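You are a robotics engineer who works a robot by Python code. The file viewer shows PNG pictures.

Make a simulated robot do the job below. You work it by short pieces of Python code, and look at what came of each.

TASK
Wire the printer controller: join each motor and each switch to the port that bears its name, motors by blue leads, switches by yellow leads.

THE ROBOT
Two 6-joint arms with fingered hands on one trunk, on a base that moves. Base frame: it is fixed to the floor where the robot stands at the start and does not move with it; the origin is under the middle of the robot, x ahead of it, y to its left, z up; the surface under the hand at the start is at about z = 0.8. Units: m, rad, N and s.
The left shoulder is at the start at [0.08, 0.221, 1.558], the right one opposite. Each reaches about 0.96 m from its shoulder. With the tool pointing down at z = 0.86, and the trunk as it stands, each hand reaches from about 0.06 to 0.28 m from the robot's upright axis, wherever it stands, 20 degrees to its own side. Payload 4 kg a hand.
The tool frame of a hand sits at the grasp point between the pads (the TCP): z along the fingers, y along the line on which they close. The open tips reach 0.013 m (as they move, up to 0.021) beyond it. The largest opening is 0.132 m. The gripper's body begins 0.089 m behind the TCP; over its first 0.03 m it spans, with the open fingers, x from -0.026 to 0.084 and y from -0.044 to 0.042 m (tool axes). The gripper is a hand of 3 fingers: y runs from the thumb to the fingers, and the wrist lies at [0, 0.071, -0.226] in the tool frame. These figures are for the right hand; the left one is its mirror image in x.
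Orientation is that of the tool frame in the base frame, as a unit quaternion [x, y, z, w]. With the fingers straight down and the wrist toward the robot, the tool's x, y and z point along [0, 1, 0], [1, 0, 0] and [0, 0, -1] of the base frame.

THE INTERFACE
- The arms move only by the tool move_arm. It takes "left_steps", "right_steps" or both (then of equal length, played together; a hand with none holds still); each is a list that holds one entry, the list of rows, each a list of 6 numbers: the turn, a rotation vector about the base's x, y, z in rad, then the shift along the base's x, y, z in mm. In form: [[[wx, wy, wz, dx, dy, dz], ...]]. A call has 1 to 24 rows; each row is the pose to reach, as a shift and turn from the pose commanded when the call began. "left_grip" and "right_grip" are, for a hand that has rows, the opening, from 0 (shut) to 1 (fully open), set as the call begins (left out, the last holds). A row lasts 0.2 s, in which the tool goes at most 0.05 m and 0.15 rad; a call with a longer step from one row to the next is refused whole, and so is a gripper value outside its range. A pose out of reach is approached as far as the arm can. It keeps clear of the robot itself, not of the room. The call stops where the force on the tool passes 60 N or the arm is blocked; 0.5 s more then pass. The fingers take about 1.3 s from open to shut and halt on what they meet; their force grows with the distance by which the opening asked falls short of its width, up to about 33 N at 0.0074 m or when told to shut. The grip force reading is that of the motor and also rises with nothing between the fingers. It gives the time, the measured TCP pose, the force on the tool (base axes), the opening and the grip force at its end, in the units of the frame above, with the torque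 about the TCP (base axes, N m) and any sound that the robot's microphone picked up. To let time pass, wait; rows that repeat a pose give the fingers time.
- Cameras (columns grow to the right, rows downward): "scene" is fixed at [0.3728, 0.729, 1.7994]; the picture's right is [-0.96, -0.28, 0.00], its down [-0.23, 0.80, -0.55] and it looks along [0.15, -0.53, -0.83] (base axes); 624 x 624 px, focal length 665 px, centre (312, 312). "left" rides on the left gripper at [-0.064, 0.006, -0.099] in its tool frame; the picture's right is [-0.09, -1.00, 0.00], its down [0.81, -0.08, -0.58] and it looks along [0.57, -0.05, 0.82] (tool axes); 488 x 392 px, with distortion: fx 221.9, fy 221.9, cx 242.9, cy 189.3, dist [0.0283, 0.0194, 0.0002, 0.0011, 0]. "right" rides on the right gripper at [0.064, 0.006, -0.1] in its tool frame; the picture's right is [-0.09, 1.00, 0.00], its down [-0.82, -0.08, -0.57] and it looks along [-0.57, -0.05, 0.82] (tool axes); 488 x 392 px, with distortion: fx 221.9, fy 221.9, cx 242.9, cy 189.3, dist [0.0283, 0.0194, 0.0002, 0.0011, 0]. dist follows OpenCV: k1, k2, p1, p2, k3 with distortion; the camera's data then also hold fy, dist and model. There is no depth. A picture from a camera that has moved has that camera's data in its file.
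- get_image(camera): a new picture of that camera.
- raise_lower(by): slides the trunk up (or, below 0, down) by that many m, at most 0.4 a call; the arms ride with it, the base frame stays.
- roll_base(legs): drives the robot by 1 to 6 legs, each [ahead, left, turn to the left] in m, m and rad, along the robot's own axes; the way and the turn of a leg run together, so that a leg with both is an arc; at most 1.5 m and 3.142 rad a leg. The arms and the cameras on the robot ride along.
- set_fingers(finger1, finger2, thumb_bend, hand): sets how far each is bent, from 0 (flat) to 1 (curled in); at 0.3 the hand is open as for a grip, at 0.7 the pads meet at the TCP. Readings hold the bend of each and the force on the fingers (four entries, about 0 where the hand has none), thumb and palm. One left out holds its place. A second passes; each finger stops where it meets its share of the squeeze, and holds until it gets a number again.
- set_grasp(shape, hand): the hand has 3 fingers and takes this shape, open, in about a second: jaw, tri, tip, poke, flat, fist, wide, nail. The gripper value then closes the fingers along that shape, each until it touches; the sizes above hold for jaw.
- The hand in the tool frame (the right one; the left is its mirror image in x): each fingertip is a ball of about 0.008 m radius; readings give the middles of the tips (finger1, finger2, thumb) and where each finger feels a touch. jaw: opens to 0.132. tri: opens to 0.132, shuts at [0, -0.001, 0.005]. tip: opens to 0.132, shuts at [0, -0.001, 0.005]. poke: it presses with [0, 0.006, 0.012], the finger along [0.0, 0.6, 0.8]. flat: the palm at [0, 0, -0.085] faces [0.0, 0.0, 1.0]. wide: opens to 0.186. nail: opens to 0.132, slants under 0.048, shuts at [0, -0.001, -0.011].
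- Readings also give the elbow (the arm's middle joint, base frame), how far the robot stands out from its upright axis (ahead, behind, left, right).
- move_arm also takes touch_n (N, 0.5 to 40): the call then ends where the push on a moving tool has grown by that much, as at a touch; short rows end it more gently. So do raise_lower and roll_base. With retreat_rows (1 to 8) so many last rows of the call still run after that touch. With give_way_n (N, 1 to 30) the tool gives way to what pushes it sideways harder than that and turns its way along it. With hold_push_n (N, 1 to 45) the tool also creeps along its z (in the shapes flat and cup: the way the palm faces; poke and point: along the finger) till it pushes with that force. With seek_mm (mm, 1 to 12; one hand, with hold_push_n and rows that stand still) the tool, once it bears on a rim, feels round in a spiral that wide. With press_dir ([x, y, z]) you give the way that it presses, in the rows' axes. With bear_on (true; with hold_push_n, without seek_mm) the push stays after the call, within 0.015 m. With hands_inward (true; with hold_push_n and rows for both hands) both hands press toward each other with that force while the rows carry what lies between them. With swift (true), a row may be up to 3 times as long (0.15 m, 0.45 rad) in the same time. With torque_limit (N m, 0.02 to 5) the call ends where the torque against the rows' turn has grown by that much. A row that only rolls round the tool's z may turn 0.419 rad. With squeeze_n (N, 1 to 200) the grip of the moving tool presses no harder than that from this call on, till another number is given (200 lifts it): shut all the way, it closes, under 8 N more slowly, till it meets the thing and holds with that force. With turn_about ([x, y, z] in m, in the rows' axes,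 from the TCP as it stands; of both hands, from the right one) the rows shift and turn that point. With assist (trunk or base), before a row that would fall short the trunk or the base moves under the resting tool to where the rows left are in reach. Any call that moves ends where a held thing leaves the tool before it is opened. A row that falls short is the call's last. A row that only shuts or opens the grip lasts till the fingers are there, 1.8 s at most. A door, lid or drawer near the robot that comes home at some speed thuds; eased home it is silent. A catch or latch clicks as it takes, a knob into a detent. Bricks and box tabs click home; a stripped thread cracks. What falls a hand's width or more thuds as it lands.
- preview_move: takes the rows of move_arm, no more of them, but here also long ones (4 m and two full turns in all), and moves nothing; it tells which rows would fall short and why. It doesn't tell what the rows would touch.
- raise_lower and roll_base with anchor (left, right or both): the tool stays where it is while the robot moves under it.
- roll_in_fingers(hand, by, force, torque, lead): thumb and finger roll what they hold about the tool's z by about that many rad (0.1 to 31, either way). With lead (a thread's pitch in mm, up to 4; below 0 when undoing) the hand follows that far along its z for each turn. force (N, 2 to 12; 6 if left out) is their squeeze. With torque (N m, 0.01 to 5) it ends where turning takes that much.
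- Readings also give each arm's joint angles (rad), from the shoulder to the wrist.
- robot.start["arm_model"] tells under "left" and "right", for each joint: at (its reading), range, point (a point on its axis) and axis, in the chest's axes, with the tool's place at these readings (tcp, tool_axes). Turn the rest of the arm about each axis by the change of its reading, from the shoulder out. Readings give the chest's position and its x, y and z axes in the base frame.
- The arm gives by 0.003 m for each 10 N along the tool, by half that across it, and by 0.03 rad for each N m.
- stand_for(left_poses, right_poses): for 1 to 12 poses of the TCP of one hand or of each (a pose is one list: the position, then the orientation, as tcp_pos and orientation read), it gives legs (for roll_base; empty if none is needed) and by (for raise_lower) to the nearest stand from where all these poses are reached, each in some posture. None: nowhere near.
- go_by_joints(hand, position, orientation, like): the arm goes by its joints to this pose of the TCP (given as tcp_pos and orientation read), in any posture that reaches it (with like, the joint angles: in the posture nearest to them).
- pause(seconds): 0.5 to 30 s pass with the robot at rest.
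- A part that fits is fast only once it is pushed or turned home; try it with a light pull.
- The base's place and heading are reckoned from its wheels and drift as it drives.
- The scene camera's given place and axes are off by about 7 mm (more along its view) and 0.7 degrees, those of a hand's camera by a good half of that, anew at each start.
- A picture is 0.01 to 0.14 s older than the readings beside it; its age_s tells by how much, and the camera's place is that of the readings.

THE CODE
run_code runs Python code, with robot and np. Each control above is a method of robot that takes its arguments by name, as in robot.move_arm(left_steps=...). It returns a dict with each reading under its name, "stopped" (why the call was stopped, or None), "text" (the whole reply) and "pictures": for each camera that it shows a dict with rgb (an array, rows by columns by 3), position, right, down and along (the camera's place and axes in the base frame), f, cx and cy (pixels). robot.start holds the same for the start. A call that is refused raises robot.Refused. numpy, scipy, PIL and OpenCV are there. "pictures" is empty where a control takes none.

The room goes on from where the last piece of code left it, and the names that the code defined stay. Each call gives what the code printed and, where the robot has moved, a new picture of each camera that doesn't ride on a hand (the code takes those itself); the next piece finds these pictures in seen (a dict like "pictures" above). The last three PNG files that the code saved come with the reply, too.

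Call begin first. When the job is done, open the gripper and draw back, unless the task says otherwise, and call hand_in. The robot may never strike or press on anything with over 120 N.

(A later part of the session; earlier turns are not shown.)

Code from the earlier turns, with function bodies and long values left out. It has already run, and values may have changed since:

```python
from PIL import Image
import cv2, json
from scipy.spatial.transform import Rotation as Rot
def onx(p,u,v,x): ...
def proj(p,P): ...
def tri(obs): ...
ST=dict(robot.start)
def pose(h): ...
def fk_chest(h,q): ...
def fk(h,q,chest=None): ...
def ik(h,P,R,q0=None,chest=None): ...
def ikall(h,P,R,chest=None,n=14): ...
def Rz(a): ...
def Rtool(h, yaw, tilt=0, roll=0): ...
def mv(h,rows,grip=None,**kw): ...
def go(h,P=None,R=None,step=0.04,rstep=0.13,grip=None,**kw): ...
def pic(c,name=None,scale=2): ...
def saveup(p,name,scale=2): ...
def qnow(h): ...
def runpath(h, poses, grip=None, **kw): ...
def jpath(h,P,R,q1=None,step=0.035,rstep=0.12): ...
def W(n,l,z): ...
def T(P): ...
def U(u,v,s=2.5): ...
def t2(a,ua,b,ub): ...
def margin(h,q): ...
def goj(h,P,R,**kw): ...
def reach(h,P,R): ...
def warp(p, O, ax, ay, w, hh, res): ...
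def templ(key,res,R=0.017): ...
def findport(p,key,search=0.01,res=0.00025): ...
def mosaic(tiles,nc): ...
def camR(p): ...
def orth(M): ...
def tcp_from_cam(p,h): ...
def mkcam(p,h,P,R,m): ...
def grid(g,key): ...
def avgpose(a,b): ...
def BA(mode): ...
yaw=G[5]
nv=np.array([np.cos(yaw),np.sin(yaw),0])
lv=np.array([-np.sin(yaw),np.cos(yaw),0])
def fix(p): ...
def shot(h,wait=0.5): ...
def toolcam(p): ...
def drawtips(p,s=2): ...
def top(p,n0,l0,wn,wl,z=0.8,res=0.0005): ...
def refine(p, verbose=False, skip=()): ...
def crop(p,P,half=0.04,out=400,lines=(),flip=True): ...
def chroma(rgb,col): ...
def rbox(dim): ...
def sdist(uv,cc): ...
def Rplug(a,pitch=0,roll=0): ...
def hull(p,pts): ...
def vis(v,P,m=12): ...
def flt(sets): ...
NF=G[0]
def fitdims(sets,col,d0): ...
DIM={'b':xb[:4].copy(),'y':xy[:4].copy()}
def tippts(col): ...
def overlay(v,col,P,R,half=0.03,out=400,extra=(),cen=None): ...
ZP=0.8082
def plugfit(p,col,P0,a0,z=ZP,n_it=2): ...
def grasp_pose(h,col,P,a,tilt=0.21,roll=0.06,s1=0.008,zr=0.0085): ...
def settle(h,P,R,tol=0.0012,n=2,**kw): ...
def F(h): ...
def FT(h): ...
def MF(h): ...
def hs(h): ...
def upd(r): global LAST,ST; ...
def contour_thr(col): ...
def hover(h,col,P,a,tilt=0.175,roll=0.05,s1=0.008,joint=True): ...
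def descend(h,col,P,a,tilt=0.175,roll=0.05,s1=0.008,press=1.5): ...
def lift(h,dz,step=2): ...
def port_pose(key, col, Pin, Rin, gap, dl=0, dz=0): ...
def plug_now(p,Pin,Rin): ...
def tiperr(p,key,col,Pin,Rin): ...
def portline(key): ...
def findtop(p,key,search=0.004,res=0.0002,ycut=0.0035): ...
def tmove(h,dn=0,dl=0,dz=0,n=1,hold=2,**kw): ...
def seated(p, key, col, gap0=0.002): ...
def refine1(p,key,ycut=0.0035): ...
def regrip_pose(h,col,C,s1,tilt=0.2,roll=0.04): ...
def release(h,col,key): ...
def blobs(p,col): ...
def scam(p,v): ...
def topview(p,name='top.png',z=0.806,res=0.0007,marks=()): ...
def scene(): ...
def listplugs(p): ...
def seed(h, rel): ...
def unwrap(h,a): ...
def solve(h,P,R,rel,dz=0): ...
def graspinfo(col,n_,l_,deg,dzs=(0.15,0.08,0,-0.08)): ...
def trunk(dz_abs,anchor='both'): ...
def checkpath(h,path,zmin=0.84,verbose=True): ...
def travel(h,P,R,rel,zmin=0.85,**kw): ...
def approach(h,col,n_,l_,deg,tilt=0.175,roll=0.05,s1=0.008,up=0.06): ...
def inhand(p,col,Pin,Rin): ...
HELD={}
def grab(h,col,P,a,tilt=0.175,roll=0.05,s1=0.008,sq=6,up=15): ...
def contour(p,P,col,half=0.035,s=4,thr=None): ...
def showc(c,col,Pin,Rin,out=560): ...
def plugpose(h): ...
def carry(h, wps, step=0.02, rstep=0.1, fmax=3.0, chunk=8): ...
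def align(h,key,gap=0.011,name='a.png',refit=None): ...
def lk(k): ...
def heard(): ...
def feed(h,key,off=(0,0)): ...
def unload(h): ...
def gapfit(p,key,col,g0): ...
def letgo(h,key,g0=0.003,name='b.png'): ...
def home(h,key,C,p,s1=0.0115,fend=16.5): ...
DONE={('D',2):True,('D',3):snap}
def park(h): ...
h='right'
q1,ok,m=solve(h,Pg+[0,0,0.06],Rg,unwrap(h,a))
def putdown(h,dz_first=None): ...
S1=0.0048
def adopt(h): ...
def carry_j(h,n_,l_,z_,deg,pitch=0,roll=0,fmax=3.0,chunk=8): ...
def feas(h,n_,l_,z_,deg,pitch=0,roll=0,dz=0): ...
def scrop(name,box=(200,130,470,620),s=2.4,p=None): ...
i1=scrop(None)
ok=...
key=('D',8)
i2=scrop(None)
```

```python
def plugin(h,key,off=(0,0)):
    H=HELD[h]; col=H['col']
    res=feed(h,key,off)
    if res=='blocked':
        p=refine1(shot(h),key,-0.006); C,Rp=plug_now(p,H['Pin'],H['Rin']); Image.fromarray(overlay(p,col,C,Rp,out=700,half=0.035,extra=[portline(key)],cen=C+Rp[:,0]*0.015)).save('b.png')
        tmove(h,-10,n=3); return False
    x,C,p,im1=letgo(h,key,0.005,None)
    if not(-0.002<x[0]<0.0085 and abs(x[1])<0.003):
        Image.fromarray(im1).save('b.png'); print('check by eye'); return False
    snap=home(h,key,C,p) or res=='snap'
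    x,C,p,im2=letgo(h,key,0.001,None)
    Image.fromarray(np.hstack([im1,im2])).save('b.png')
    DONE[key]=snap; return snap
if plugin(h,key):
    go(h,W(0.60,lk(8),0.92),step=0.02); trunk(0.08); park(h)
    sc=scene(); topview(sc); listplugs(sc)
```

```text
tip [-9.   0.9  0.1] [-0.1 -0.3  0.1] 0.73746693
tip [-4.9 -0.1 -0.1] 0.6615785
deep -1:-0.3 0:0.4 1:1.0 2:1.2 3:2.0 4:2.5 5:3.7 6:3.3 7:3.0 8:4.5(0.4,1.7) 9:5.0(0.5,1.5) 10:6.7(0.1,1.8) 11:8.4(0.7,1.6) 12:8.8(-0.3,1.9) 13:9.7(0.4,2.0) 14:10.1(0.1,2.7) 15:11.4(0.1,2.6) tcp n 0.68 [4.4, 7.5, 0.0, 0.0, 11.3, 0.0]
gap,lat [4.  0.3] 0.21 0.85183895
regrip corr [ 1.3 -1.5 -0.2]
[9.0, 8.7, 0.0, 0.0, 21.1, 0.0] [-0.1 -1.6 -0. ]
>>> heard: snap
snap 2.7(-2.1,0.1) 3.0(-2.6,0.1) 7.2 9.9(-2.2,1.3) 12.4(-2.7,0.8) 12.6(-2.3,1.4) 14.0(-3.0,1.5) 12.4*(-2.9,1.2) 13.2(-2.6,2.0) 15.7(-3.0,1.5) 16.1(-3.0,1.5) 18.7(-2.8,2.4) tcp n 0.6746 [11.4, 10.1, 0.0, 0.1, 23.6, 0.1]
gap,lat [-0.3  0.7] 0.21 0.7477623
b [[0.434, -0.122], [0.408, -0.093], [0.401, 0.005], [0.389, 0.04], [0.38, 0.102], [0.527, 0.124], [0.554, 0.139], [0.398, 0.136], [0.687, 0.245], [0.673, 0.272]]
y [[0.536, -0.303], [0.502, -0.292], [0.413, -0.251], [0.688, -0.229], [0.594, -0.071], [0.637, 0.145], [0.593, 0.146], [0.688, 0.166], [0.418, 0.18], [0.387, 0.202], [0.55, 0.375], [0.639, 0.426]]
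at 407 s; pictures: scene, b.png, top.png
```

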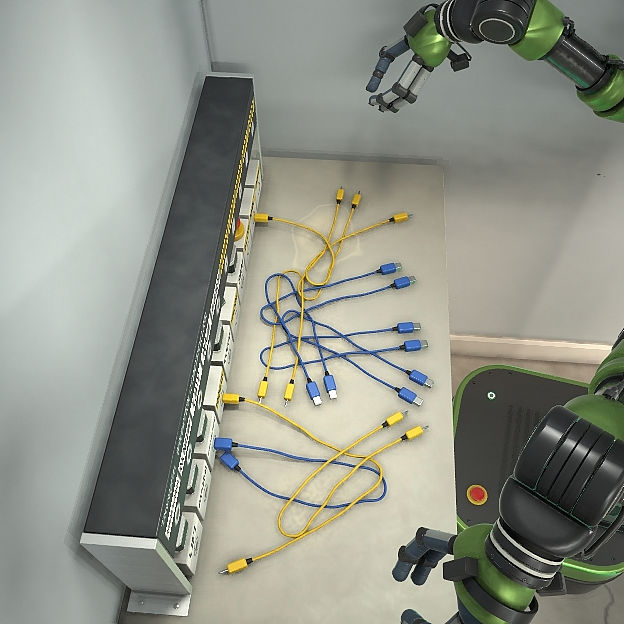

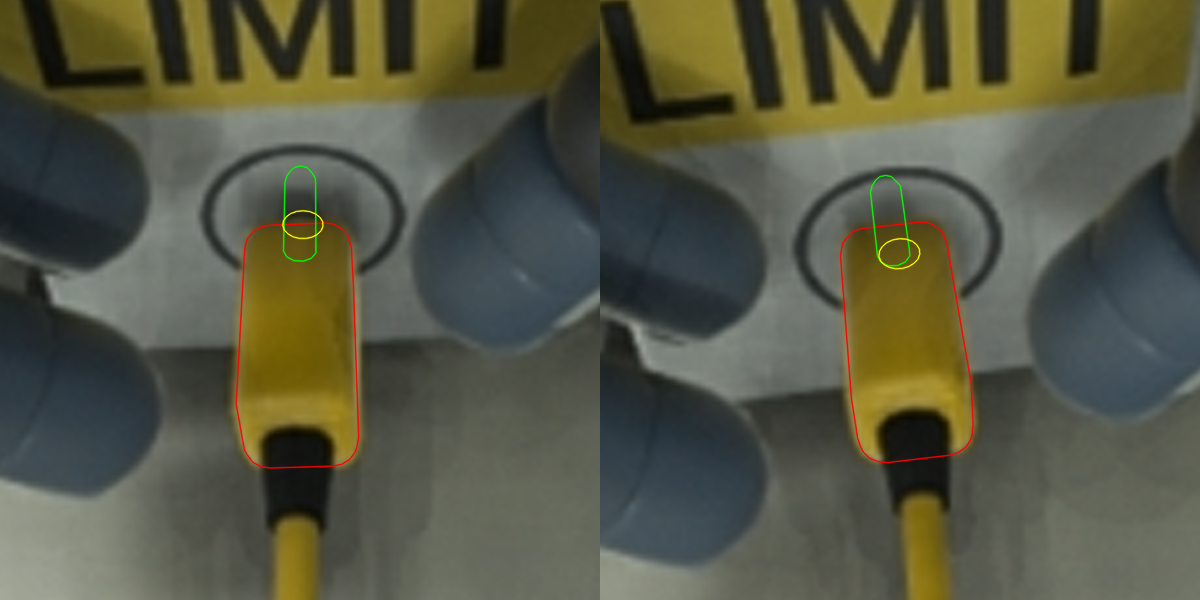

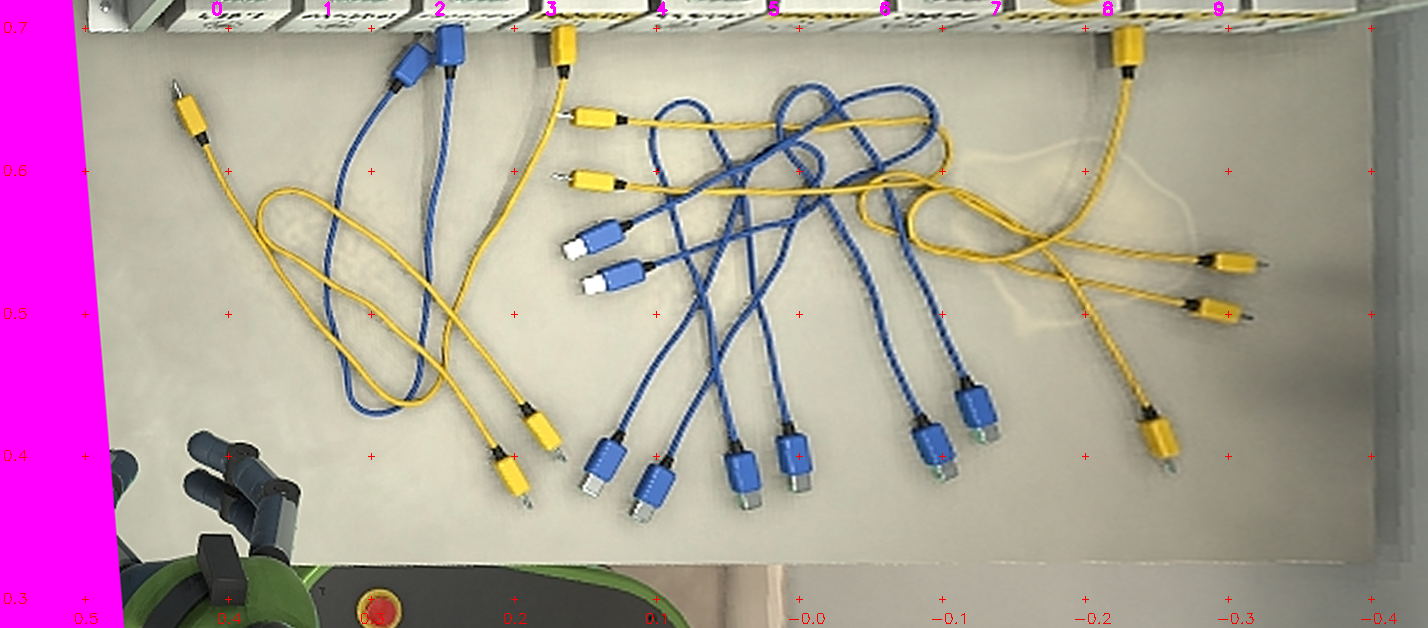

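```python
def graspinfo(col,n_,l_,deg,dzs=(0.17,0.13,0.09,0.05,0.01,-0.03,-0.07,-0.11,-0.15),hands=('left','right'),rel=None):
    cur=ST['chest position'][2]-1.41
    for h in hands:
        s=h[0]+':'
        for dz in dzs:
            a=yaw+np.radians(deg); Pg,Rg=grasp_pose(h,col,W(n_,l_,ZP),a,0.175,0.05,S1)
            rl=unwrap(h,a) if rel is None else np.radians(rel)
            q,ok,m=solve(h,Pg,Rg,rl,dz-cur); q2,ok2,m2=solve(h,Pg+[0,0,0.04],Rg,rl,dz-cur)
            s+=(' [%.2f] %.2f/%s q7 %.1f;'%(dz,m,'%.2f'%m2 if ok2 else '--',q[6]) if ok else '')
        print(col,n_,l_,deg,s)
graspinfo('y',.536,-.303,-93); graspinfo('y',.502,-.292,-102)
print(ST['robot x, y, heading'],ST['stands out'])
```

```text
y 0.536 -0.303 -93 l: [0.05] 0.10/0.45 q7 -1.8; [0.01] 0.45/0.64 q7 -2.0; [-0.03] 0.64/0.77 q7 -2.1; [-0.07] 0.77/0.77 q7 -2.1; [-0.11] 0.77/0.67 q7 -2.2; [-0.15] 0.67/0.58 q7 -2.2;
y 0.536 -0.303 -93 r: [0.05] 0.07/-- q7 0.1;
y 0.502 -0.292 -102 l:
y 0.502 -0.292 -102 r: [0.09] 0.15/-- q7 0.2;
[0.0019, 0.0041, -0.001] [0.545, 0.29, 0.632, 0.305]
at 407 s; pictures: none, as the robot has not moved
```

```python
cur=ST['chest position'][2]-1.41
a=yaw+np.radians(-93)
for tilt,roll in[(0.175,0.05),(0.175,0.08),(0.05,0.12),(0.175,0.2)]:
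    s=''
    for dz in np.arange(0.03,0.095,0.01):
        Pg,Rg=grasp_pose('right','y',W(.536,-.303,ZP),a,tilt,roll,S1)
        o=[]
        for up in(0,0.02,0.05):
            q,ok,m=solve('right',Pg+[0,0,up],Rg,unwrap('right',a),dz-cur); o.append('%.2f,%.2f'%(q[3],q[5]) if ok else '--')
        s+=' [%.2f] '%dz+'/'.join(o)
    print(tilt,roll,s)
```

```text
0.175 0.05  [0.03] --/--/-- [0.04] 0.74,-1.98/--/-- [0.05] 0.67,-1.93/--/-- [0.06] 0.59,-1.88/0.74,-1.98/-- [0.07] 0.48,-1.82/0.67,-1.93/-- [0.08] 0.28,-1.70/0.59,-1.88/-- [0.09] --/0.48,-1.82/0.74,-1.98
0.175 0.08  [0.03] --/--/-- [0.04] 0.80,-1.98/--/-- [0.05] 0.74,-1.94/--/-- [0.06] 0.67,-1.89/0.80,-1.98/-- [0.07] 0.59,-1.84/0.74,-1.94/-- [0.08] 0.48,-1.77/0.67,-1.89/-- [0.09] 0.27,-1.65/0.59,-1.84/0.80,-1.98
0.05 0.12  [0.03] 0.93,-2.01/--/-- [0.04] 0.88,-1.97/--/-- [0.05] 0.83,-1.93/0.93,-2.01/-- [0.06] 0.77,-1.89/0.88,-1.97/-- [0.07] 0.70,-1.84/0.83,-1.93/-- [0.08] 0.63,-1.79/0.77,-1.89/0.93,-2.01 [0.09] 0.53,-1.73/0.70,-1.84/0.88,-1.97
0.175 0.2  [0.03] 1.04,-1.98/--/-- [0.04] 1.00,-1.94/--/-- [0.05] 0.95,-1.91/1.04,-1.98/-- [0.06] 0.91,-1.87/1.00,-1.94/-- [0.07] 0.85,-1.83/0.95,-1.91/-- [0.08] 0.79,-1.79/0.91,-1.87/1.04,-1.98 [0.09] 0.73,-1.75/0.85,-1.83/1.00,-1.94
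at 407 s; pictures: none, as the robot has not moved
```

```python
def approach(h,col,n_,l_,deg,tilt=0.175,roll=0.055,s1=S1,up=0.06,xroll=0,rel=None):
    a=yaw+np.radians(deg); P=W(n_,l_,ZP); Pg,Rg=grasp_pose(h,col,P,a,tilt,roll+xroll,s1)
    travel(h,Pg+[0,0,up],Rg,unwrap(h,a) if rel is None else np.radians(rel),grip=(DIM[col][1]+0.010)/0.132)
    Pg,Rg=grasp_pose(h,col,P,a,tilt,roll+xroll*0.6,s1); go(h,Pg+[0,0,0.035],Rg,step=0.02)
    p=shot(h); P,a,e=plugfit(p,col,P,a); print('plug',T(P),round(np.degrees(a-yaw),1),round(e,2))
    P,a,p=hover(h,col,P,a,tilt,roll+xroll*0.2,s1)
    im=cv2.resize(p['rgb'][::-1,::-1],None,fx=1.8,fy=1.8,interpolation=cv2.INTER_CUBIC)
    Image.fromarray(np.hstack([overlay(p,col,P,Rplug(a),out=im.shape[0],half=0.04),im])).save('a.png')
    return P,a
def grab(h,col,P,a,tilt=0.175,roll=0.055,s1=S1,sq=6,up=15):
    descend(h,col,P,a,tilt,roll,s1,press=1.2)
    pa=shot(h); P2,a2,e=plugfit(pa,col,P,a); Pa_,Ra_=pa['tcp']; Pin=Ra_.T@(P2-Pa_); Rin=Ra_.T@Rplug(a2)
    Pg,Rg=grasp_pose(h,col,P2,a2,tilt,roll,s1); d=Rplug(a2).T@(Pg-Pa_)*1000; print('Pin',Pin*1000,'off',d,round(np.degrees(a2-a),1),round(e,2))
    if np.hypot(d[0],d[1])>=4 or abs(d[2])>2.5 or abs(a2-a)>0.1:
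        print('NOT GRIPPED'); lift(h,15,5); Image.fromarray(overlay(toolcam(pa),col,Pin,Rin,out=700,half=0.045)).save('b.png'); return False
    if np.hypot(d[0],d[1])>1.2:
        dd=(Pg-Pa_)*1000; mv(h,[[0,0,0,0,0,1.2],[0,0,0,dd[0],dd[1],1.2],[0,0,0,dd[0],dd[1],1.2],[0,0,0,dd[0],dd[1],0],[0,0,0,dd[0],dd[1],0]])
    upd(robot.pause(seconds=0.5)); ff=ST[h+'_finger forces']
    if sum(ff)>3.2 or ff[0]>1.2: mv(h,[[0,0,0,0,0,0.5]]*3)
    pa=shot(h); P2,a2,e=plugfit(pa,col,P2,a2); Pa_,Ra_=pa['tcp']; Pin=Ra_.T@(P2-Pa_); Rin=Ra_.T@Rplug(a2); print('Pin',Pin*1000,ST[h+'_finger forces'])
    mv(h,[[0]*6]*8,grip=0,squeeze_n=sq); pb=shot(h)
    lift(h,up); pc=shot(h,1.0); print(ST[h+'_width'],ST[h+'_finger forces'],LAST.get(h+'_touch'))
    print('moved in hand',inhand(pc,col,Pin,Rin)[1])
    HELD[h]=dict(col=col,Pin=Pin,Rin=Rin,ref=pc)
    Image.fromarray(np.hstack([overlay(toolcam(x),col,Pin,Rin,out=560,half=0.033) for x in(pa,pb,pc)])).save('b.png')
    return True
h='right';col='y'
go(h,W(0.50,-0.25,0.96),Rtool('right',yaw,0.4))
trunk(0.069)
print(ST['chest position'])
P,a=approach(h,col,0.536,-0.303,-93,xroll=0.3)
grab(h,col,P,a)
```

```text
[0.0026, 0.0015, 1.4898]
plug [ 0.5346 -0.302   0.8082] -94.9 0.1
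plug [ 0.5341 -0.3019  0.8082] -94.74676734635027 0.1438225835524065
down: z-err -0.1 [1.0, 0.1, 0.0, 0.1, 0.3, 0.1] [[0.0161, 0.0161, 0.0149], None, [0.0044, -0.02, 0.015]]
Pin [-2.0708 -0.2637  8.8152] off [ 0.1393  0.9829 -0.1505] 0.0 0.1
Pin [-2.0157 -0.4105  8.7977] [0.0, 0.0, 0.0, 0.0, 0.4, 0.0]
0.0107 [2.1, 3.3, 0.1, 0.1, 5.5, 0.0] [[0.0108, 0.0086, 0.0036], [-0.011, 0.0074, 0.0046], [0.0004, -0.0059, 0.0045]]
moved in hand [ 0.5443  0.3834 -3.2806  0.1739]
at 427 s; pictures: scene, a.png, b.png
```

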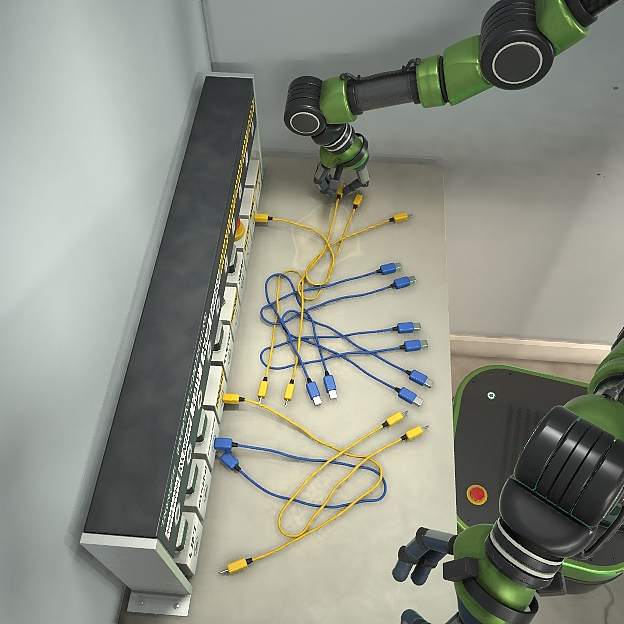

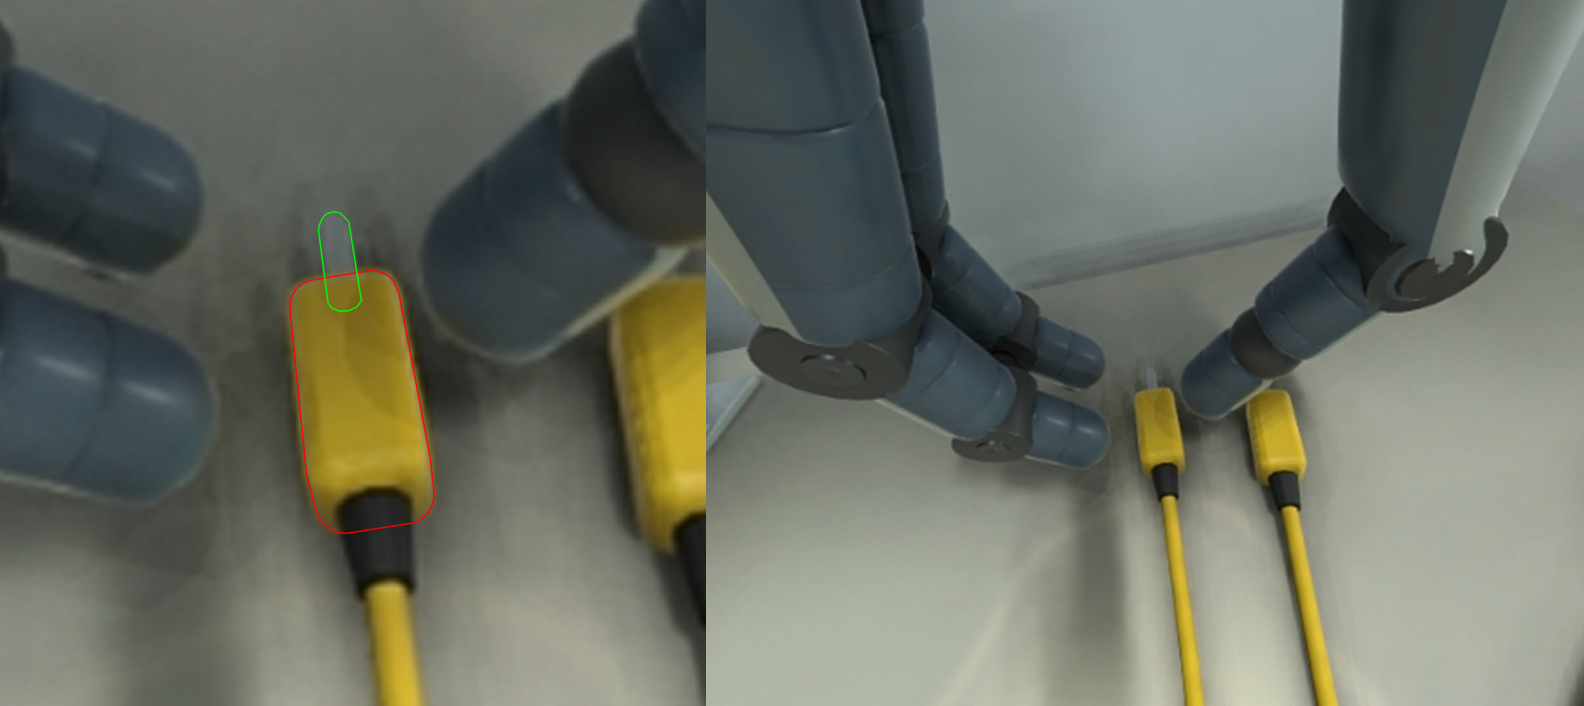

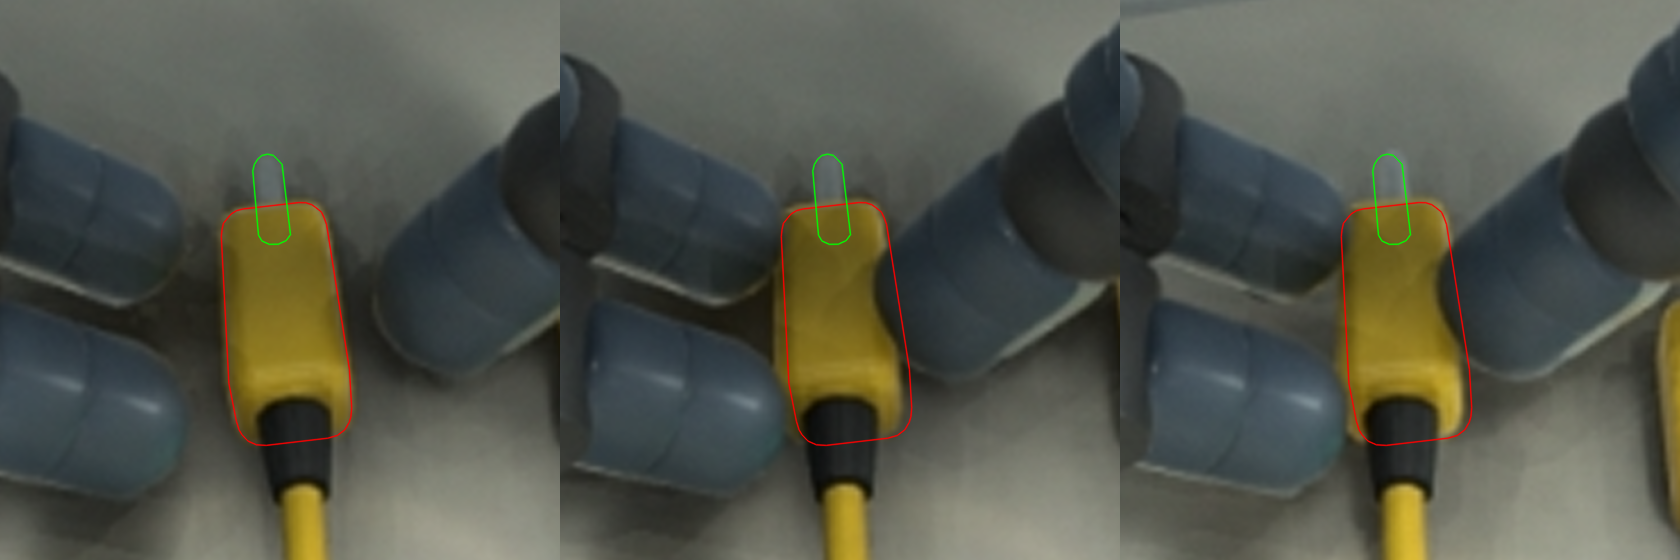

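```python
adopt(h)
ok=carry(h,[(0.536,-0.298,0.835,-90,0,10),(0.56,-0.295,0.845,-45,0,8),(0.59,lk(9),0.845,0)])
trunk(-0.04)
key=('D',9)
if ok: ok=carry(h,[(0.635,lk(9),0.835,0)])
if ok:
    p=align(h,key)
    if plugin(h,key):
        go(h,W(0.60,-0.27,0.92),step=0.02); trunk(0.08); park(h)
        sc=scene(); topview(sc); listplugs(sc)
```

```text
carried; joint margin 0.11, max force 1.1
carried; joint margin 0.44, max force 1.2
in-hand fit [ 0.01  0.12 -0.45  0.27] at pick [-0.    0.    0.    0.17]
tip [-12.0342  -2.3973   0.6073] [-0.5175 -0.1193  0.092 ] 0.7864513 [0.0004 0.0002 0.0006]
tip [-8.2 -0.9  1.4] [ 0. -0.  0.] 0.74328315
tip [-5.1  0.4 -1.1] 0.69273597
deep -1:-0.2 0:-0.2 1:-0.1 2:0.0 3:0.5 4:1.2 5:2.0 6:2.7 7:4.8 8:3.2 9:3.1 10:4.9 11:6.1 12:7.8 13:8.7 14:8.9 15:10.1(0.3,1.6) 16:9.0(-0.3,1.6) tcp n 0.6808 [4.7, 6.4, 0.0, 0.1, 9.2, 0.0]
gap,lat [4.1 0.6] 0.23 0.74182993
regrip corr [ 0.2  1.1 -1.5]
[7.7, 8.6, 0.1, 0.1, 18.0, 0.0] [-0.2 -0.3  0.1]
>>> heard: snap
snap 1.9 3.4 5.5 7.8 9.6 11.5 10.4* 9.0 10.3 11.1 12.2 14.7 17.1 tcp n 0.6765 [11.1, 11.2, 0.0, 0.0, 21.2, 0.0]
gap,lat [-0.5  0.7] 0.24 0.7751998
b [[0.435, -0.123], [0.409, -0.093], [0.401, 0.005], [0.389, 0.04], [0.38, 0.102], [0.527, 0.124], [0.554, 0.139], [0.398, 0.136], [0.687, 0.245], [0.673, 0.272]]
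y [[0.688, -0.307], [0.499, -0.293], [0.416, -0.251], [0.688, -0.229], [0.601, -0.108], [0.637, 0.145], [0.593, 0.144], [0.688, 0.166], [0.418, 0.18], [0.387, 0.202], [0.55, 0.375], [0.639, 0.426]]
at 488 s; pictures: scene, a.png, b.png, top.png
```

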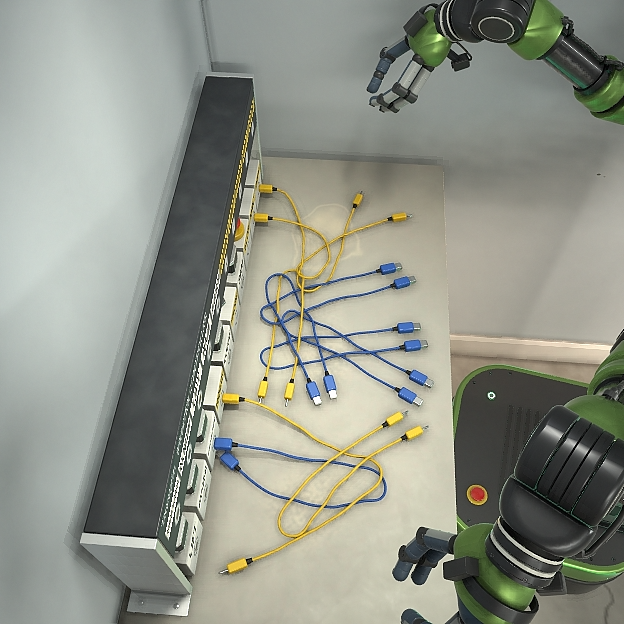

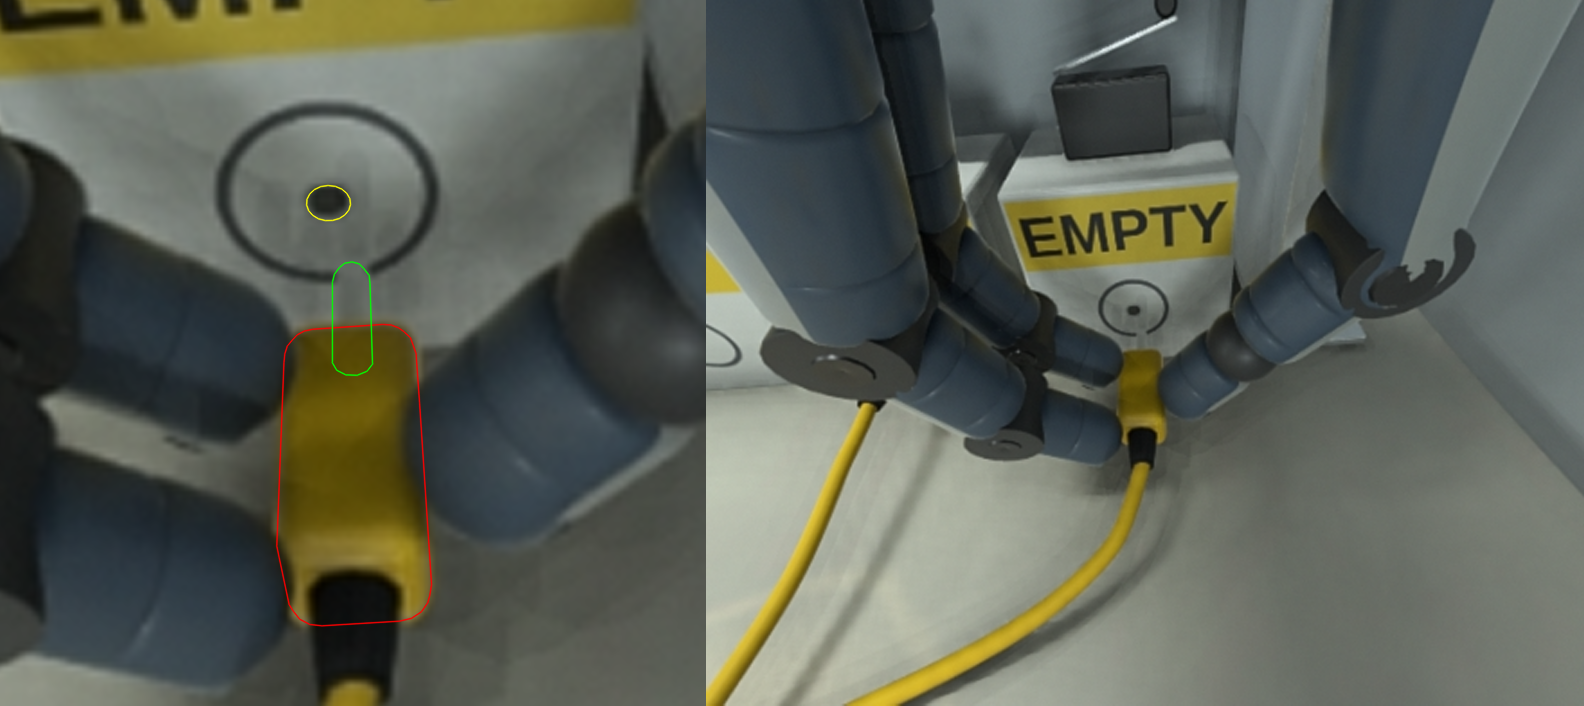

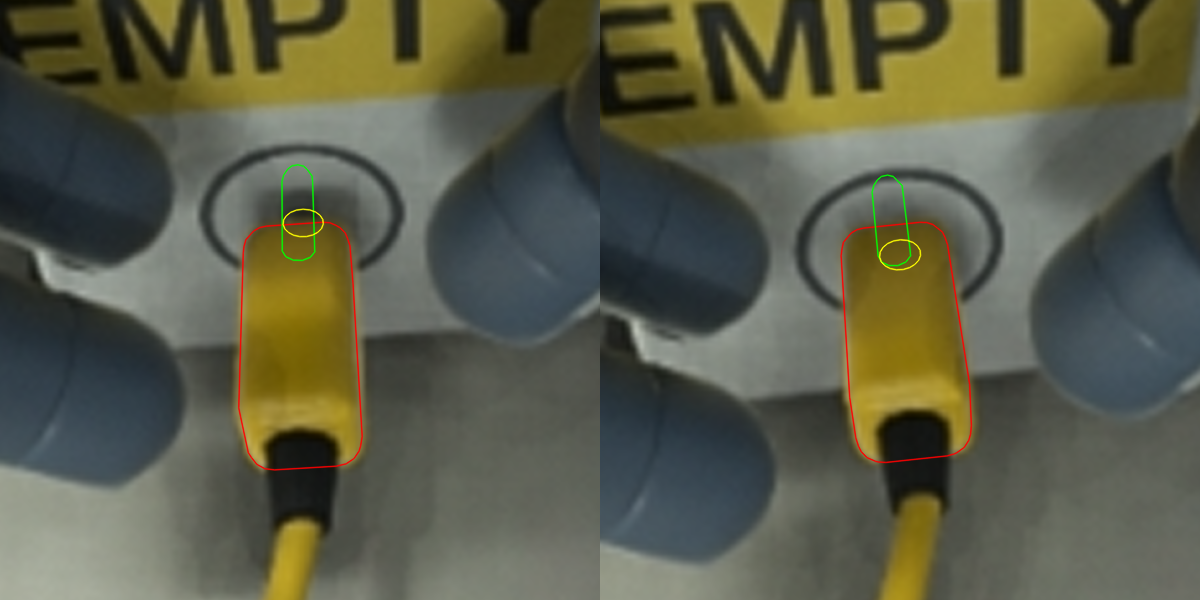

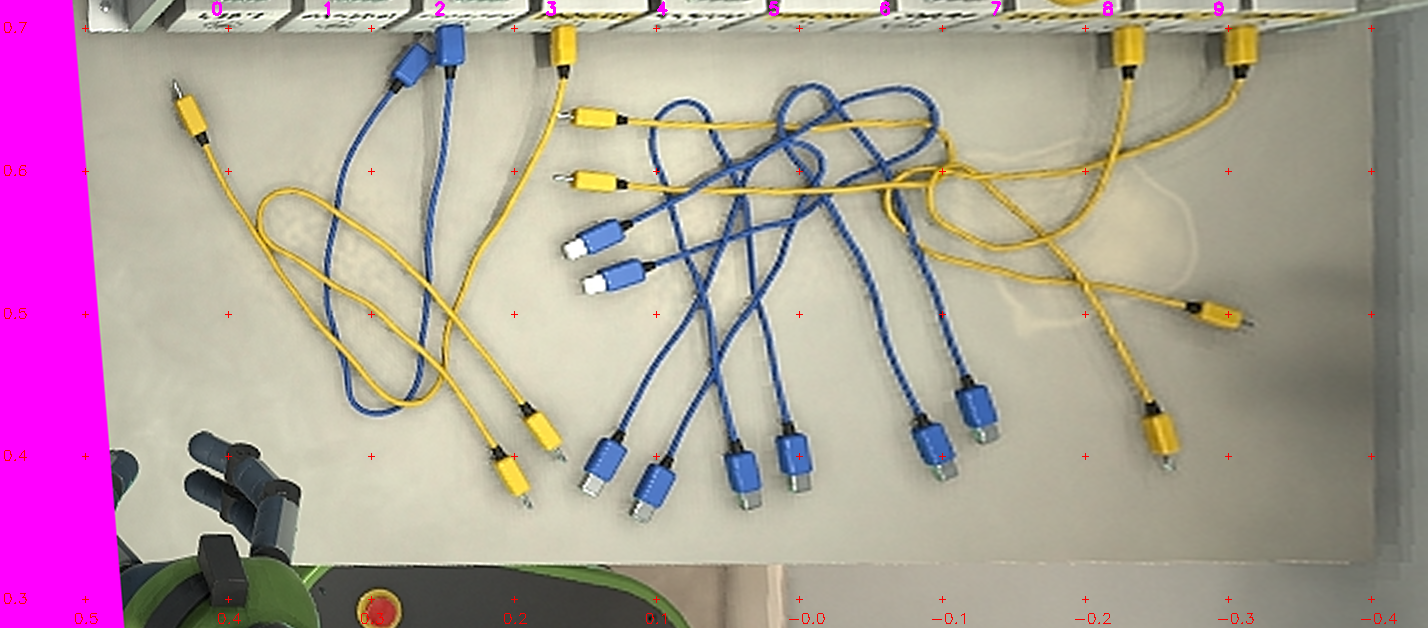

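```python
graspinfo('y',.418,.18,-147); graspinfo('y',.387,.202,-152)
HELD['right']['Pin']
for dz in(0,0.08):
  for n_,l_,z_ in[(0.45,0.2,1.0),(0.45,0.2,1.15),(0.45,0.2,1.3),(0.45,0,1.3),(0.42,-0.17,1.3)]:
    print(dz,n_,l_,z_,[(d,p_,r_,feas('right',n_,l_,z_,d,p_,r_,dz)) for d,p_,r_ in[(-120,0,45),(-90,0,60),(-45,-30,40),(0,-50,0),(45,-50,0),(0,-70,0)]])
```

```text
y 0.418 0.18 -147 l: [0.17] 0.85/0.75 q7 1.8; [0.13] 0.75/0.66 q7 1.8; [0.09] 0.66/0.56 q7 1.9; [0.05] 0.56/0.47 q7 2.0; [0.01] 0.47/0.38 q7 2.1; [-0.03] 0.38/0.29 q7 2.1; [-0.07] 0.29/0.19 q7 2.2; [-0.11] 0.19/0.09 q7 2.3; [-0.15] 0.09/-- q7 2.4;
y 0.418 0.18 -147 r: [0.01] 0.36/0.43 q7 1.6; [-0.03] 0.43/0.33 q7 1.7; [-0.07] 0.33/0.24 q7 1.8; [-0.11] 0.24/0.16 q7 1.9; [-0.15] 0.16/0.08 q7 2.0;
y 0.387 0.202 -152 l: [0.17] 0.74/0.64 q7 1.6; [0.13] 0.64/0.55 q7 1.7; [0.09] 0.55/0.46 q7 1.8; [0.05] 0.46/0.37 q7 1.9; [0.01] 0.37/0.28 q7 1.9; [-0.03] 0.28/0.19 q7 2.0; [-0.07] 0.19/0.09 q7 2.1; [-0.11] 0.09/-- q7 2.2;
y 0.387 0.202 -152 r: [0.05] 0.19/0.49 q7 1.7; [0.01] 0.49/0.49 q7 1.8; [-0.03] 0.49/0.39 q7 1.9; [-0.07] 0.39/0.30 q7 2.0; [-0.11] 0.30/0.22 q7 2.0; [-0.15] 0.22/0.15 q7 2.1;
0 0.45 0.2 1.0 [(-120, 0, 45, np.float64(0.26)), (-90, 0, 60, np.float64(0.35)), (-45, -30, 40, np.float64(0.18)), (0, -50, 0, np.float64(0.18)), (45, -50, 0, np.float64(0.72)), (0, -70, 0, np.float64(0.2))]
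0 0.45 0.2 1.15 [(-120, 0, 45, None), (-90, 0, 60, None), (-45, -30, 40, None), (0, -50, 0, np.float64(0.04)), (45, -50, 0, np.float64(0.57)), (0, -70, 0, np.float64(0.14))]
0 0.45 0.2 1.3 [(-120, 0, 45, None), (-90, 0, 60, None), (-45, -30, 40, None), (0, -50, 0, None), (45, -50, 0, np.float64(0.39)), (0, -70, 0, np.float64(0.14))]
0 0.45 0 1.3 [(-120, 0, 45, None), (-90, 0, 60, None), (-45, -30, 40, None), (0, -50, 0, np.float64(0.07)), (45, -50, 0, None), (0, -70, 0, np.float64(0.28))]
0 0.42 -0.17 1.3 [(-120, 0, 45, None), (-90, 0, 60, None), (-45, -30, 40, None), (0, -50, 0, None), (45, -50, 0, None), (0, -70, 0, None)]
0.08 0.45 0.2 1.0 [(-120, 0, 45, None), (-90, 0, 60, np.float64(0.57)), (-45, -30, 40, np.float64(0.37)), (0, -50, 0, np.float64(0.3)), (45, -50, 0, np.float64(0.72)), (0, -70, 0, None)]
0.08 0.45 0.2 1.15 [(-120, 0, 45, np.float64(0.06)), (-90, 0, 60, np.float64(0.17)), (-45, -30, 40, np.float64(0.04)), (0, -50, 0, np.float64(0.1)), (45, -50, 0, np.float64(0.72)), (0, -70, 0, np.float64(0.16))]
0.08 0.45 0.2 1.3 [(-120, 0, 45, None), (-90, 0, 60, None), (-45, -30, 40, None), (0, -50, 0, None), (45, -50, 0, np.float64(0.46)), (0, -70, 0, np.float64(0.13))]
0.08 0.45 0 1.3 [(-120, 0, 45, None), (-90, 0, 60, None), (-45, -30, 40, None), (0, -50, 0, np.float64(0.12)), (45, -50, 0, np.float64(0.07)), (0, -70, 0, np.float64(0.31))]
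0.08 0.42 -0.17 1.3 [(-120, 0, 45, None), (-90, 0, 60, None), (-45, -30, 40, None), (0, -50, 0, None), (45, -50, 0, None), (0, -70, 0, np.float64(0.06))]
at 488 s; pictures: none, as the robot has not moved
```

```python
h='right';col='y'
travel(h,W(0.46,0.0,0.97),Rtool('right',yaw-0.3,0.3,0.3),-0.3)
trunk(0.0)
a=yaw+np.radians(-147); Pg,Rg=grasp_pose(h,col,W(.418,.18,ZP),a,0.175,0.055,S1)
q1,ok,m=solve(h,Pg+[0,0,0.06],Rg,unwrap(h,a)); print(qnow(h),q1,ok,m)
P,a=approach(h,col,0.418,0.18,-147)
grab(h,col,P,a)
```

```text
Traceback (most recent call last):
  File "code56", line 3, in <module>
    travel(h,W(0.46,0.0,0.97),Rtool('right',yaw-0.3,0.3,0.3),-0.3)
    ~~~~~~^^^^^^^^^^^^^^^^^^^^^^^^^^^^^^^^^^^^^^^^^^^^^^^^^^^^^^^^
  File "code39", line 13, in travel
    assert ok,('no ik',q1)
           ^^
AssertionError: ('no ik', array([-0.802 ,  0.1703,  0.    ,  1.715 , -0.4877, -2.0071, -0.7012]))
at 488 s; pictures: none, as the robot has not moved
```

```python
trunk(0.0)
a=yaw+np.radians(-147); Pg,Rg=grasp_pose(h,col,W(.418,.18,ZP),a,0.175,0.055,S1)
q1,ok,m=solve(h,Pg+[0,0,0.06],Rg,unwrap(h,a)); print(qnow(h),q1,ok,m)
path,_=jpath(h,Pg+[0,0,0.06],Rg,q1); print(np.array([T(p) for p,r in path])[::3])
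P,a=approach(h,col,0.418,0.18,-147)
grab(h,col,P,a)
```

```text
[-0.213 -0.012  0.     2.457 -0.504 -1.613 -1.826] [-0.8981  0.624   0.      0.9731  0.6625 -1.646   1.8056] True 0.36109248315151166
[[ 0.4966 -0.2252  1.0968]
 [ 0.545  -0.16    1.0856]
 [ 0.5827 -0.1011  1.0735]
 [ 0.6102 -0.0492  1.0558]
 [ 0.626  -0.0031  1.0294]
 [ 0.6272  0.036   0.9971]
 [ 0.6123  0.0725  0.9603]
 [ 0.5794  0.1066  0.924 ]
 [ 0.5305  0.1371  0.8951]
 [ 0.4713  0.1633  0.879 ]
 [ 0.4213  0.1812  0.8764]]
plug [0.4185 0.1824 0.8082] -144.3 0.1
plug [0.4187 0.1818 0.8082] -144.10735735598365 0.13093982370587298
down: z-err 0.3 [0.1, 0.1, 0.0, 0.0, 2.3, 0.1] [None, None, [0.0051, -0.0201, 0.0151]]
Pin [-1.482  -0.6546  8.7202] off [-0.4456  0.6481 -0.1774] -0.2 0.2
Pin [-1.8639 -0.4565  8.3229] [0.1, 0.1, 0.0, 0.0, 1.3, 0.0]
0.0066 [3.1, 2.7, 0.0, 0.1, 5.9, 0.1] [[0.0107, 0.006, 0.0052], [-0.0107, 0.0066, 0.0061], [0.0004, -0.0066, 0.0052]]
moved in hand [-0.0699 -0.1064 -0.5098  0.3374]
at 510 s; pictures: scene, a.png, b.png
```

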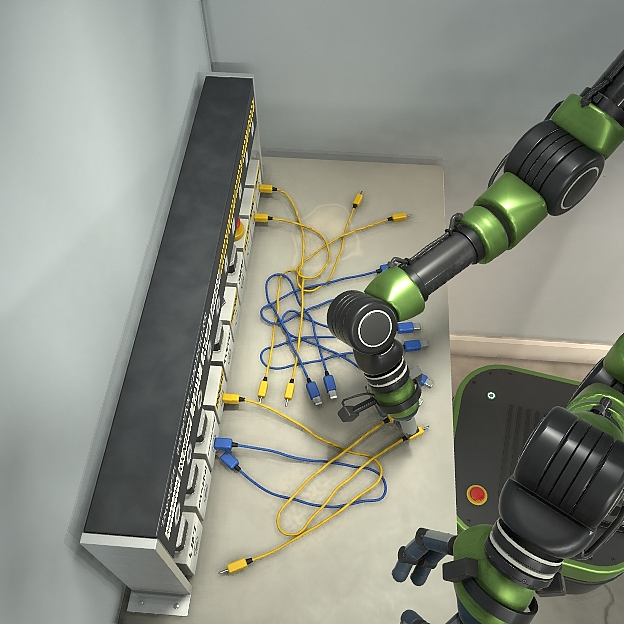

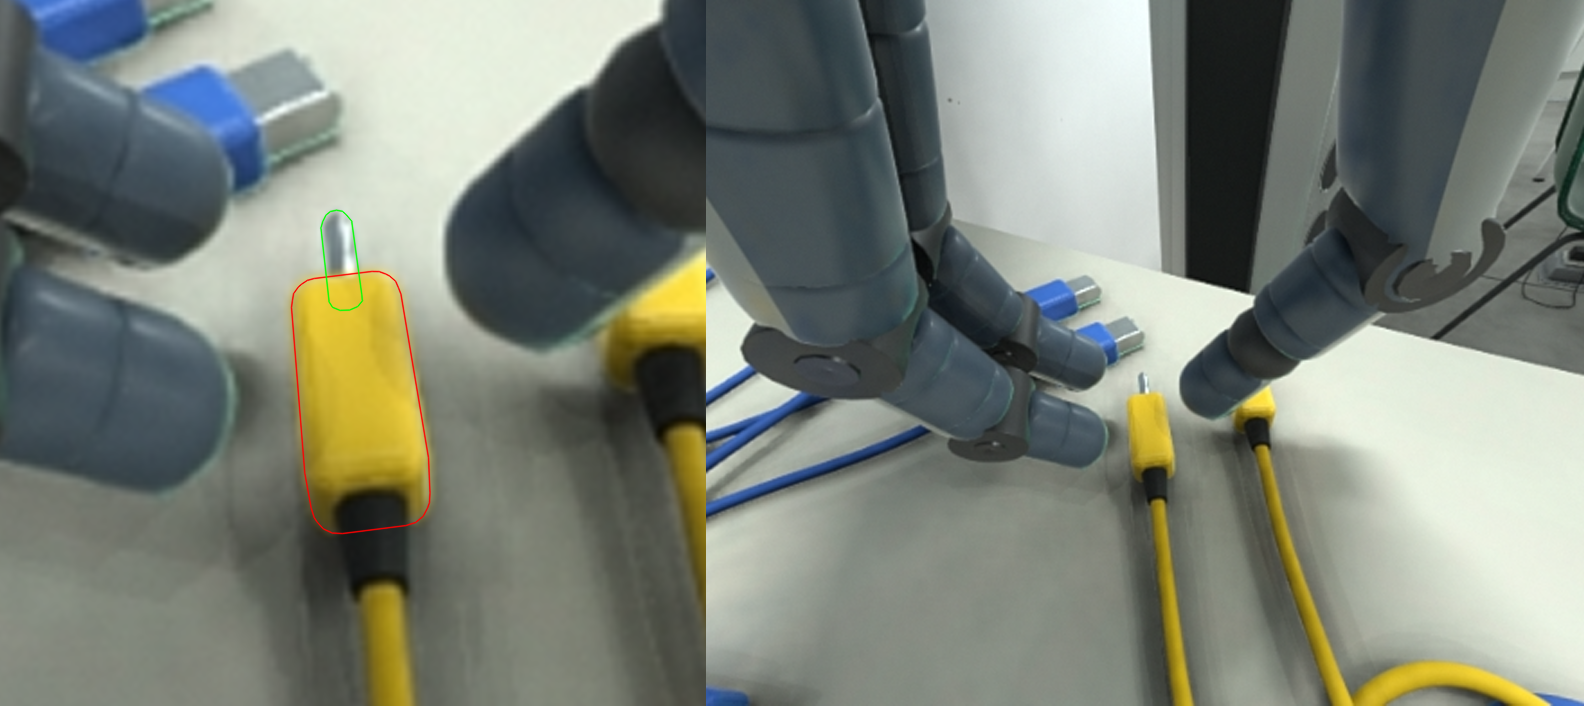

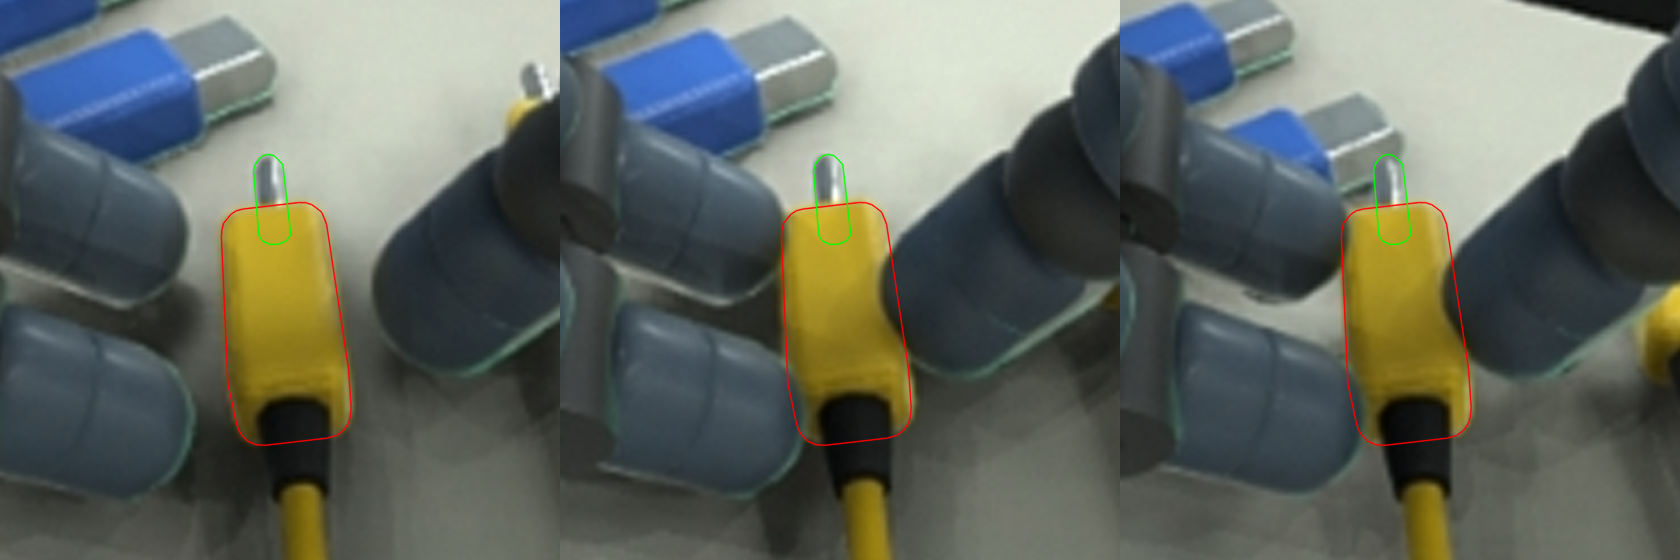

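```python
adopt(h)
_SPH=np.array([[.012,.02,.005,.008],[-.012,.02,.005,.008],[0,-.02,.005,.008],[.012,.05,-.043,.012],[-.012,.05,-.043,.012],[0,-.052,-.043,.013],[0,.018,-.11,.03],[0,-.018,-.11,.03],[-.035,0,-.13,.01],[.072,.006,-.105,.02],[0,.025,-.17,.036]])
def clearance(h,P,R,q):
    S=_SPH.copy()
    if h=='left': S[:,0]*=-1
    pts=S[:,:3]@R.T+P; rad=list(S[:,3]); J=fk(h,q)[2]
    pts=np.vstack([pts,J[5],J[4],(J[4]+J[5])/2,J[3]]); rad=np.array(rad+[0.062,0.055,0.05,0.08])
    X=np.stack([pts@nv,pts@lv,pts[:,2]],1)
    dpanel=np.hypot(np.maximum(NF-X[:,0],0),np.maximum(X[:,2]-1.06,0))-rad
    d={'panel':dpanel.min(),'back':(0.785-X[:,0]-rad).min(),'wall':(X[:,1]+0.405-rad).min(),'left':(0.64-X[:,1]-rad).min(),'table':(X[3:,2]-0.802-rad[3:]).min()}
    k=min(d,key=d.get); return d[k],k
def pathclear(h,poses):
    q=qnow(h); worst=(9,''); mm=9
    for x in poses:
        q2,err=ik(h,x[0],x[1],q); assert err<6e-3 and np.abs(q2-q).max()<0.7,('path ik',T(x[0]),q2,err); q=q2
        c=clearance(h,x[0],x[1],q); mm=min(mm,margin(h,q))
        if c[0]<worst[0]: worst=(c[0],c[1],T(x[0]))
    return worst,mm
_runpath=runpath
def travel(h,P,R,rel,minc=0.02,nmax=0.58,**kw):
    q1,ok,m=solve(h,P,R,rel); assert ok,('no ik',q1)
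    path,_=jpath(h,P,R,q1); P0=pose(h)[0]; zl=min(P0[2],P[2]); nm=max(nmax,P0@nv,P@nv)
    c0=min(clearance(h,P0,pose(h)[1],qnow(h))[0],clearance(h,P,R,q1)[0])
    for pull in(1,0.5,0):
        pp=[(np.array([p[0],p[1],max(p[2],zl)])-nv*max(0,p@nv-nm)*pull,r) for p,r in path]
        try: w,mm=pathclear(h,pp)
        except AssertionError as e_: w=(-1,str(e_)[:80]); continue
        if w[0]>min(minc,c0-0.002): break
    assert w[0]>min(minc,c0-0.002),('clearance',w)
    return runpath(h,pp,**kw)
def cposes(h,wps,step=0.02,rstep=0.1):
    H=HELD[h]; C,Rp=plugpose(h); e=Rot.from_matrix(Rz(-yaw)@Rp).as_euler('ZYX')
    a0=H.get('rel',unwrap(h,yaw+e[0])); a0=e[0]+2*np.pi*np.round((a0-e[0])/2/np.pi)
    cur=np.r_[T(C),a0,e[1],e[2]]; poses=[]
    for w in wps:
        w=list(w)+[0]*(6-len(w)); t=np.r_[w[:3],np.radians(w[3:])]
        n=int(max(1,np.ceil(np.linalg.norm(t[:3]-cur[:3])/step),np.ceil(np.linalg.norm(t[3:]-cur[3:])/rstep)))
        for i in range(1,n+1):
            x=cur+(t-cur)*i/n; R=Rplug(yaw+x[3],x[4],x[5])@H['Rin'].T; poses.append((W(*x[:3])-R@H['Pin'],R,x))
        cur=t
    return poses
def carry(h,wps,step=0.02,rstep=0.1,fmax=3.0,chunk=8,minc=0.008):
    H=HELD[h]; poses=cposes(h,wps,step,rstep); w,mm=pathclear(h,poses); assert w[0]>minc,('clearance',w)
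    fm=0
    for k in range(0,len(poses),chunk):
        r=runpath(h,[(P,R) for P,R,x in poses[k:k+chunk]]); H['rel']=poses[min(k+chunk,len(poses))-1][2][3]
        f=np.linalg.norm(F(h))
        if f>1.8: upd(robot.pause(seconds=0.6)); f=np.linalg.norm(MF(h))
        fm=max(fm,f)
        if r['stopped'] or 'out of reach' in r['text'] or f>fmax or sum(ST[h+'_finger forces'])<3:
            print('carry halted at',poses[min(k+chunk,len(poses))-1][2],T(F(h)),ST[h+'_finger forces']); return False
    print('carried; joint margin %.2f, clearance %.3f %s, max force %.1f'%(mm,w[0],w[1],fm)); return True
ok=carry(h,[(0.43,0.19,0.87,-144,0,0),(0.48,0.23,0.98,-120,0,45),(0.50,0.24,1.02,-90,0,60)])
i1=scrop(None)
if ok:
    trunk(0.08)
    ok=carry(h,[(0.51,0.24,1.08,-45,-30,50),(0.51,0.24,1.15,0,-55,15)])
i2=scrop(None); Image.fromarray(np.vstack([i1,i2])).save('a.png')
```

```text
carried; joint margin 0.22, clearance 0.071 table, max force 0.9
carried; joint margin 0.24, clearance 0.177 panel, max force 0.7
at 525 s; pictures: scene, a.png
```

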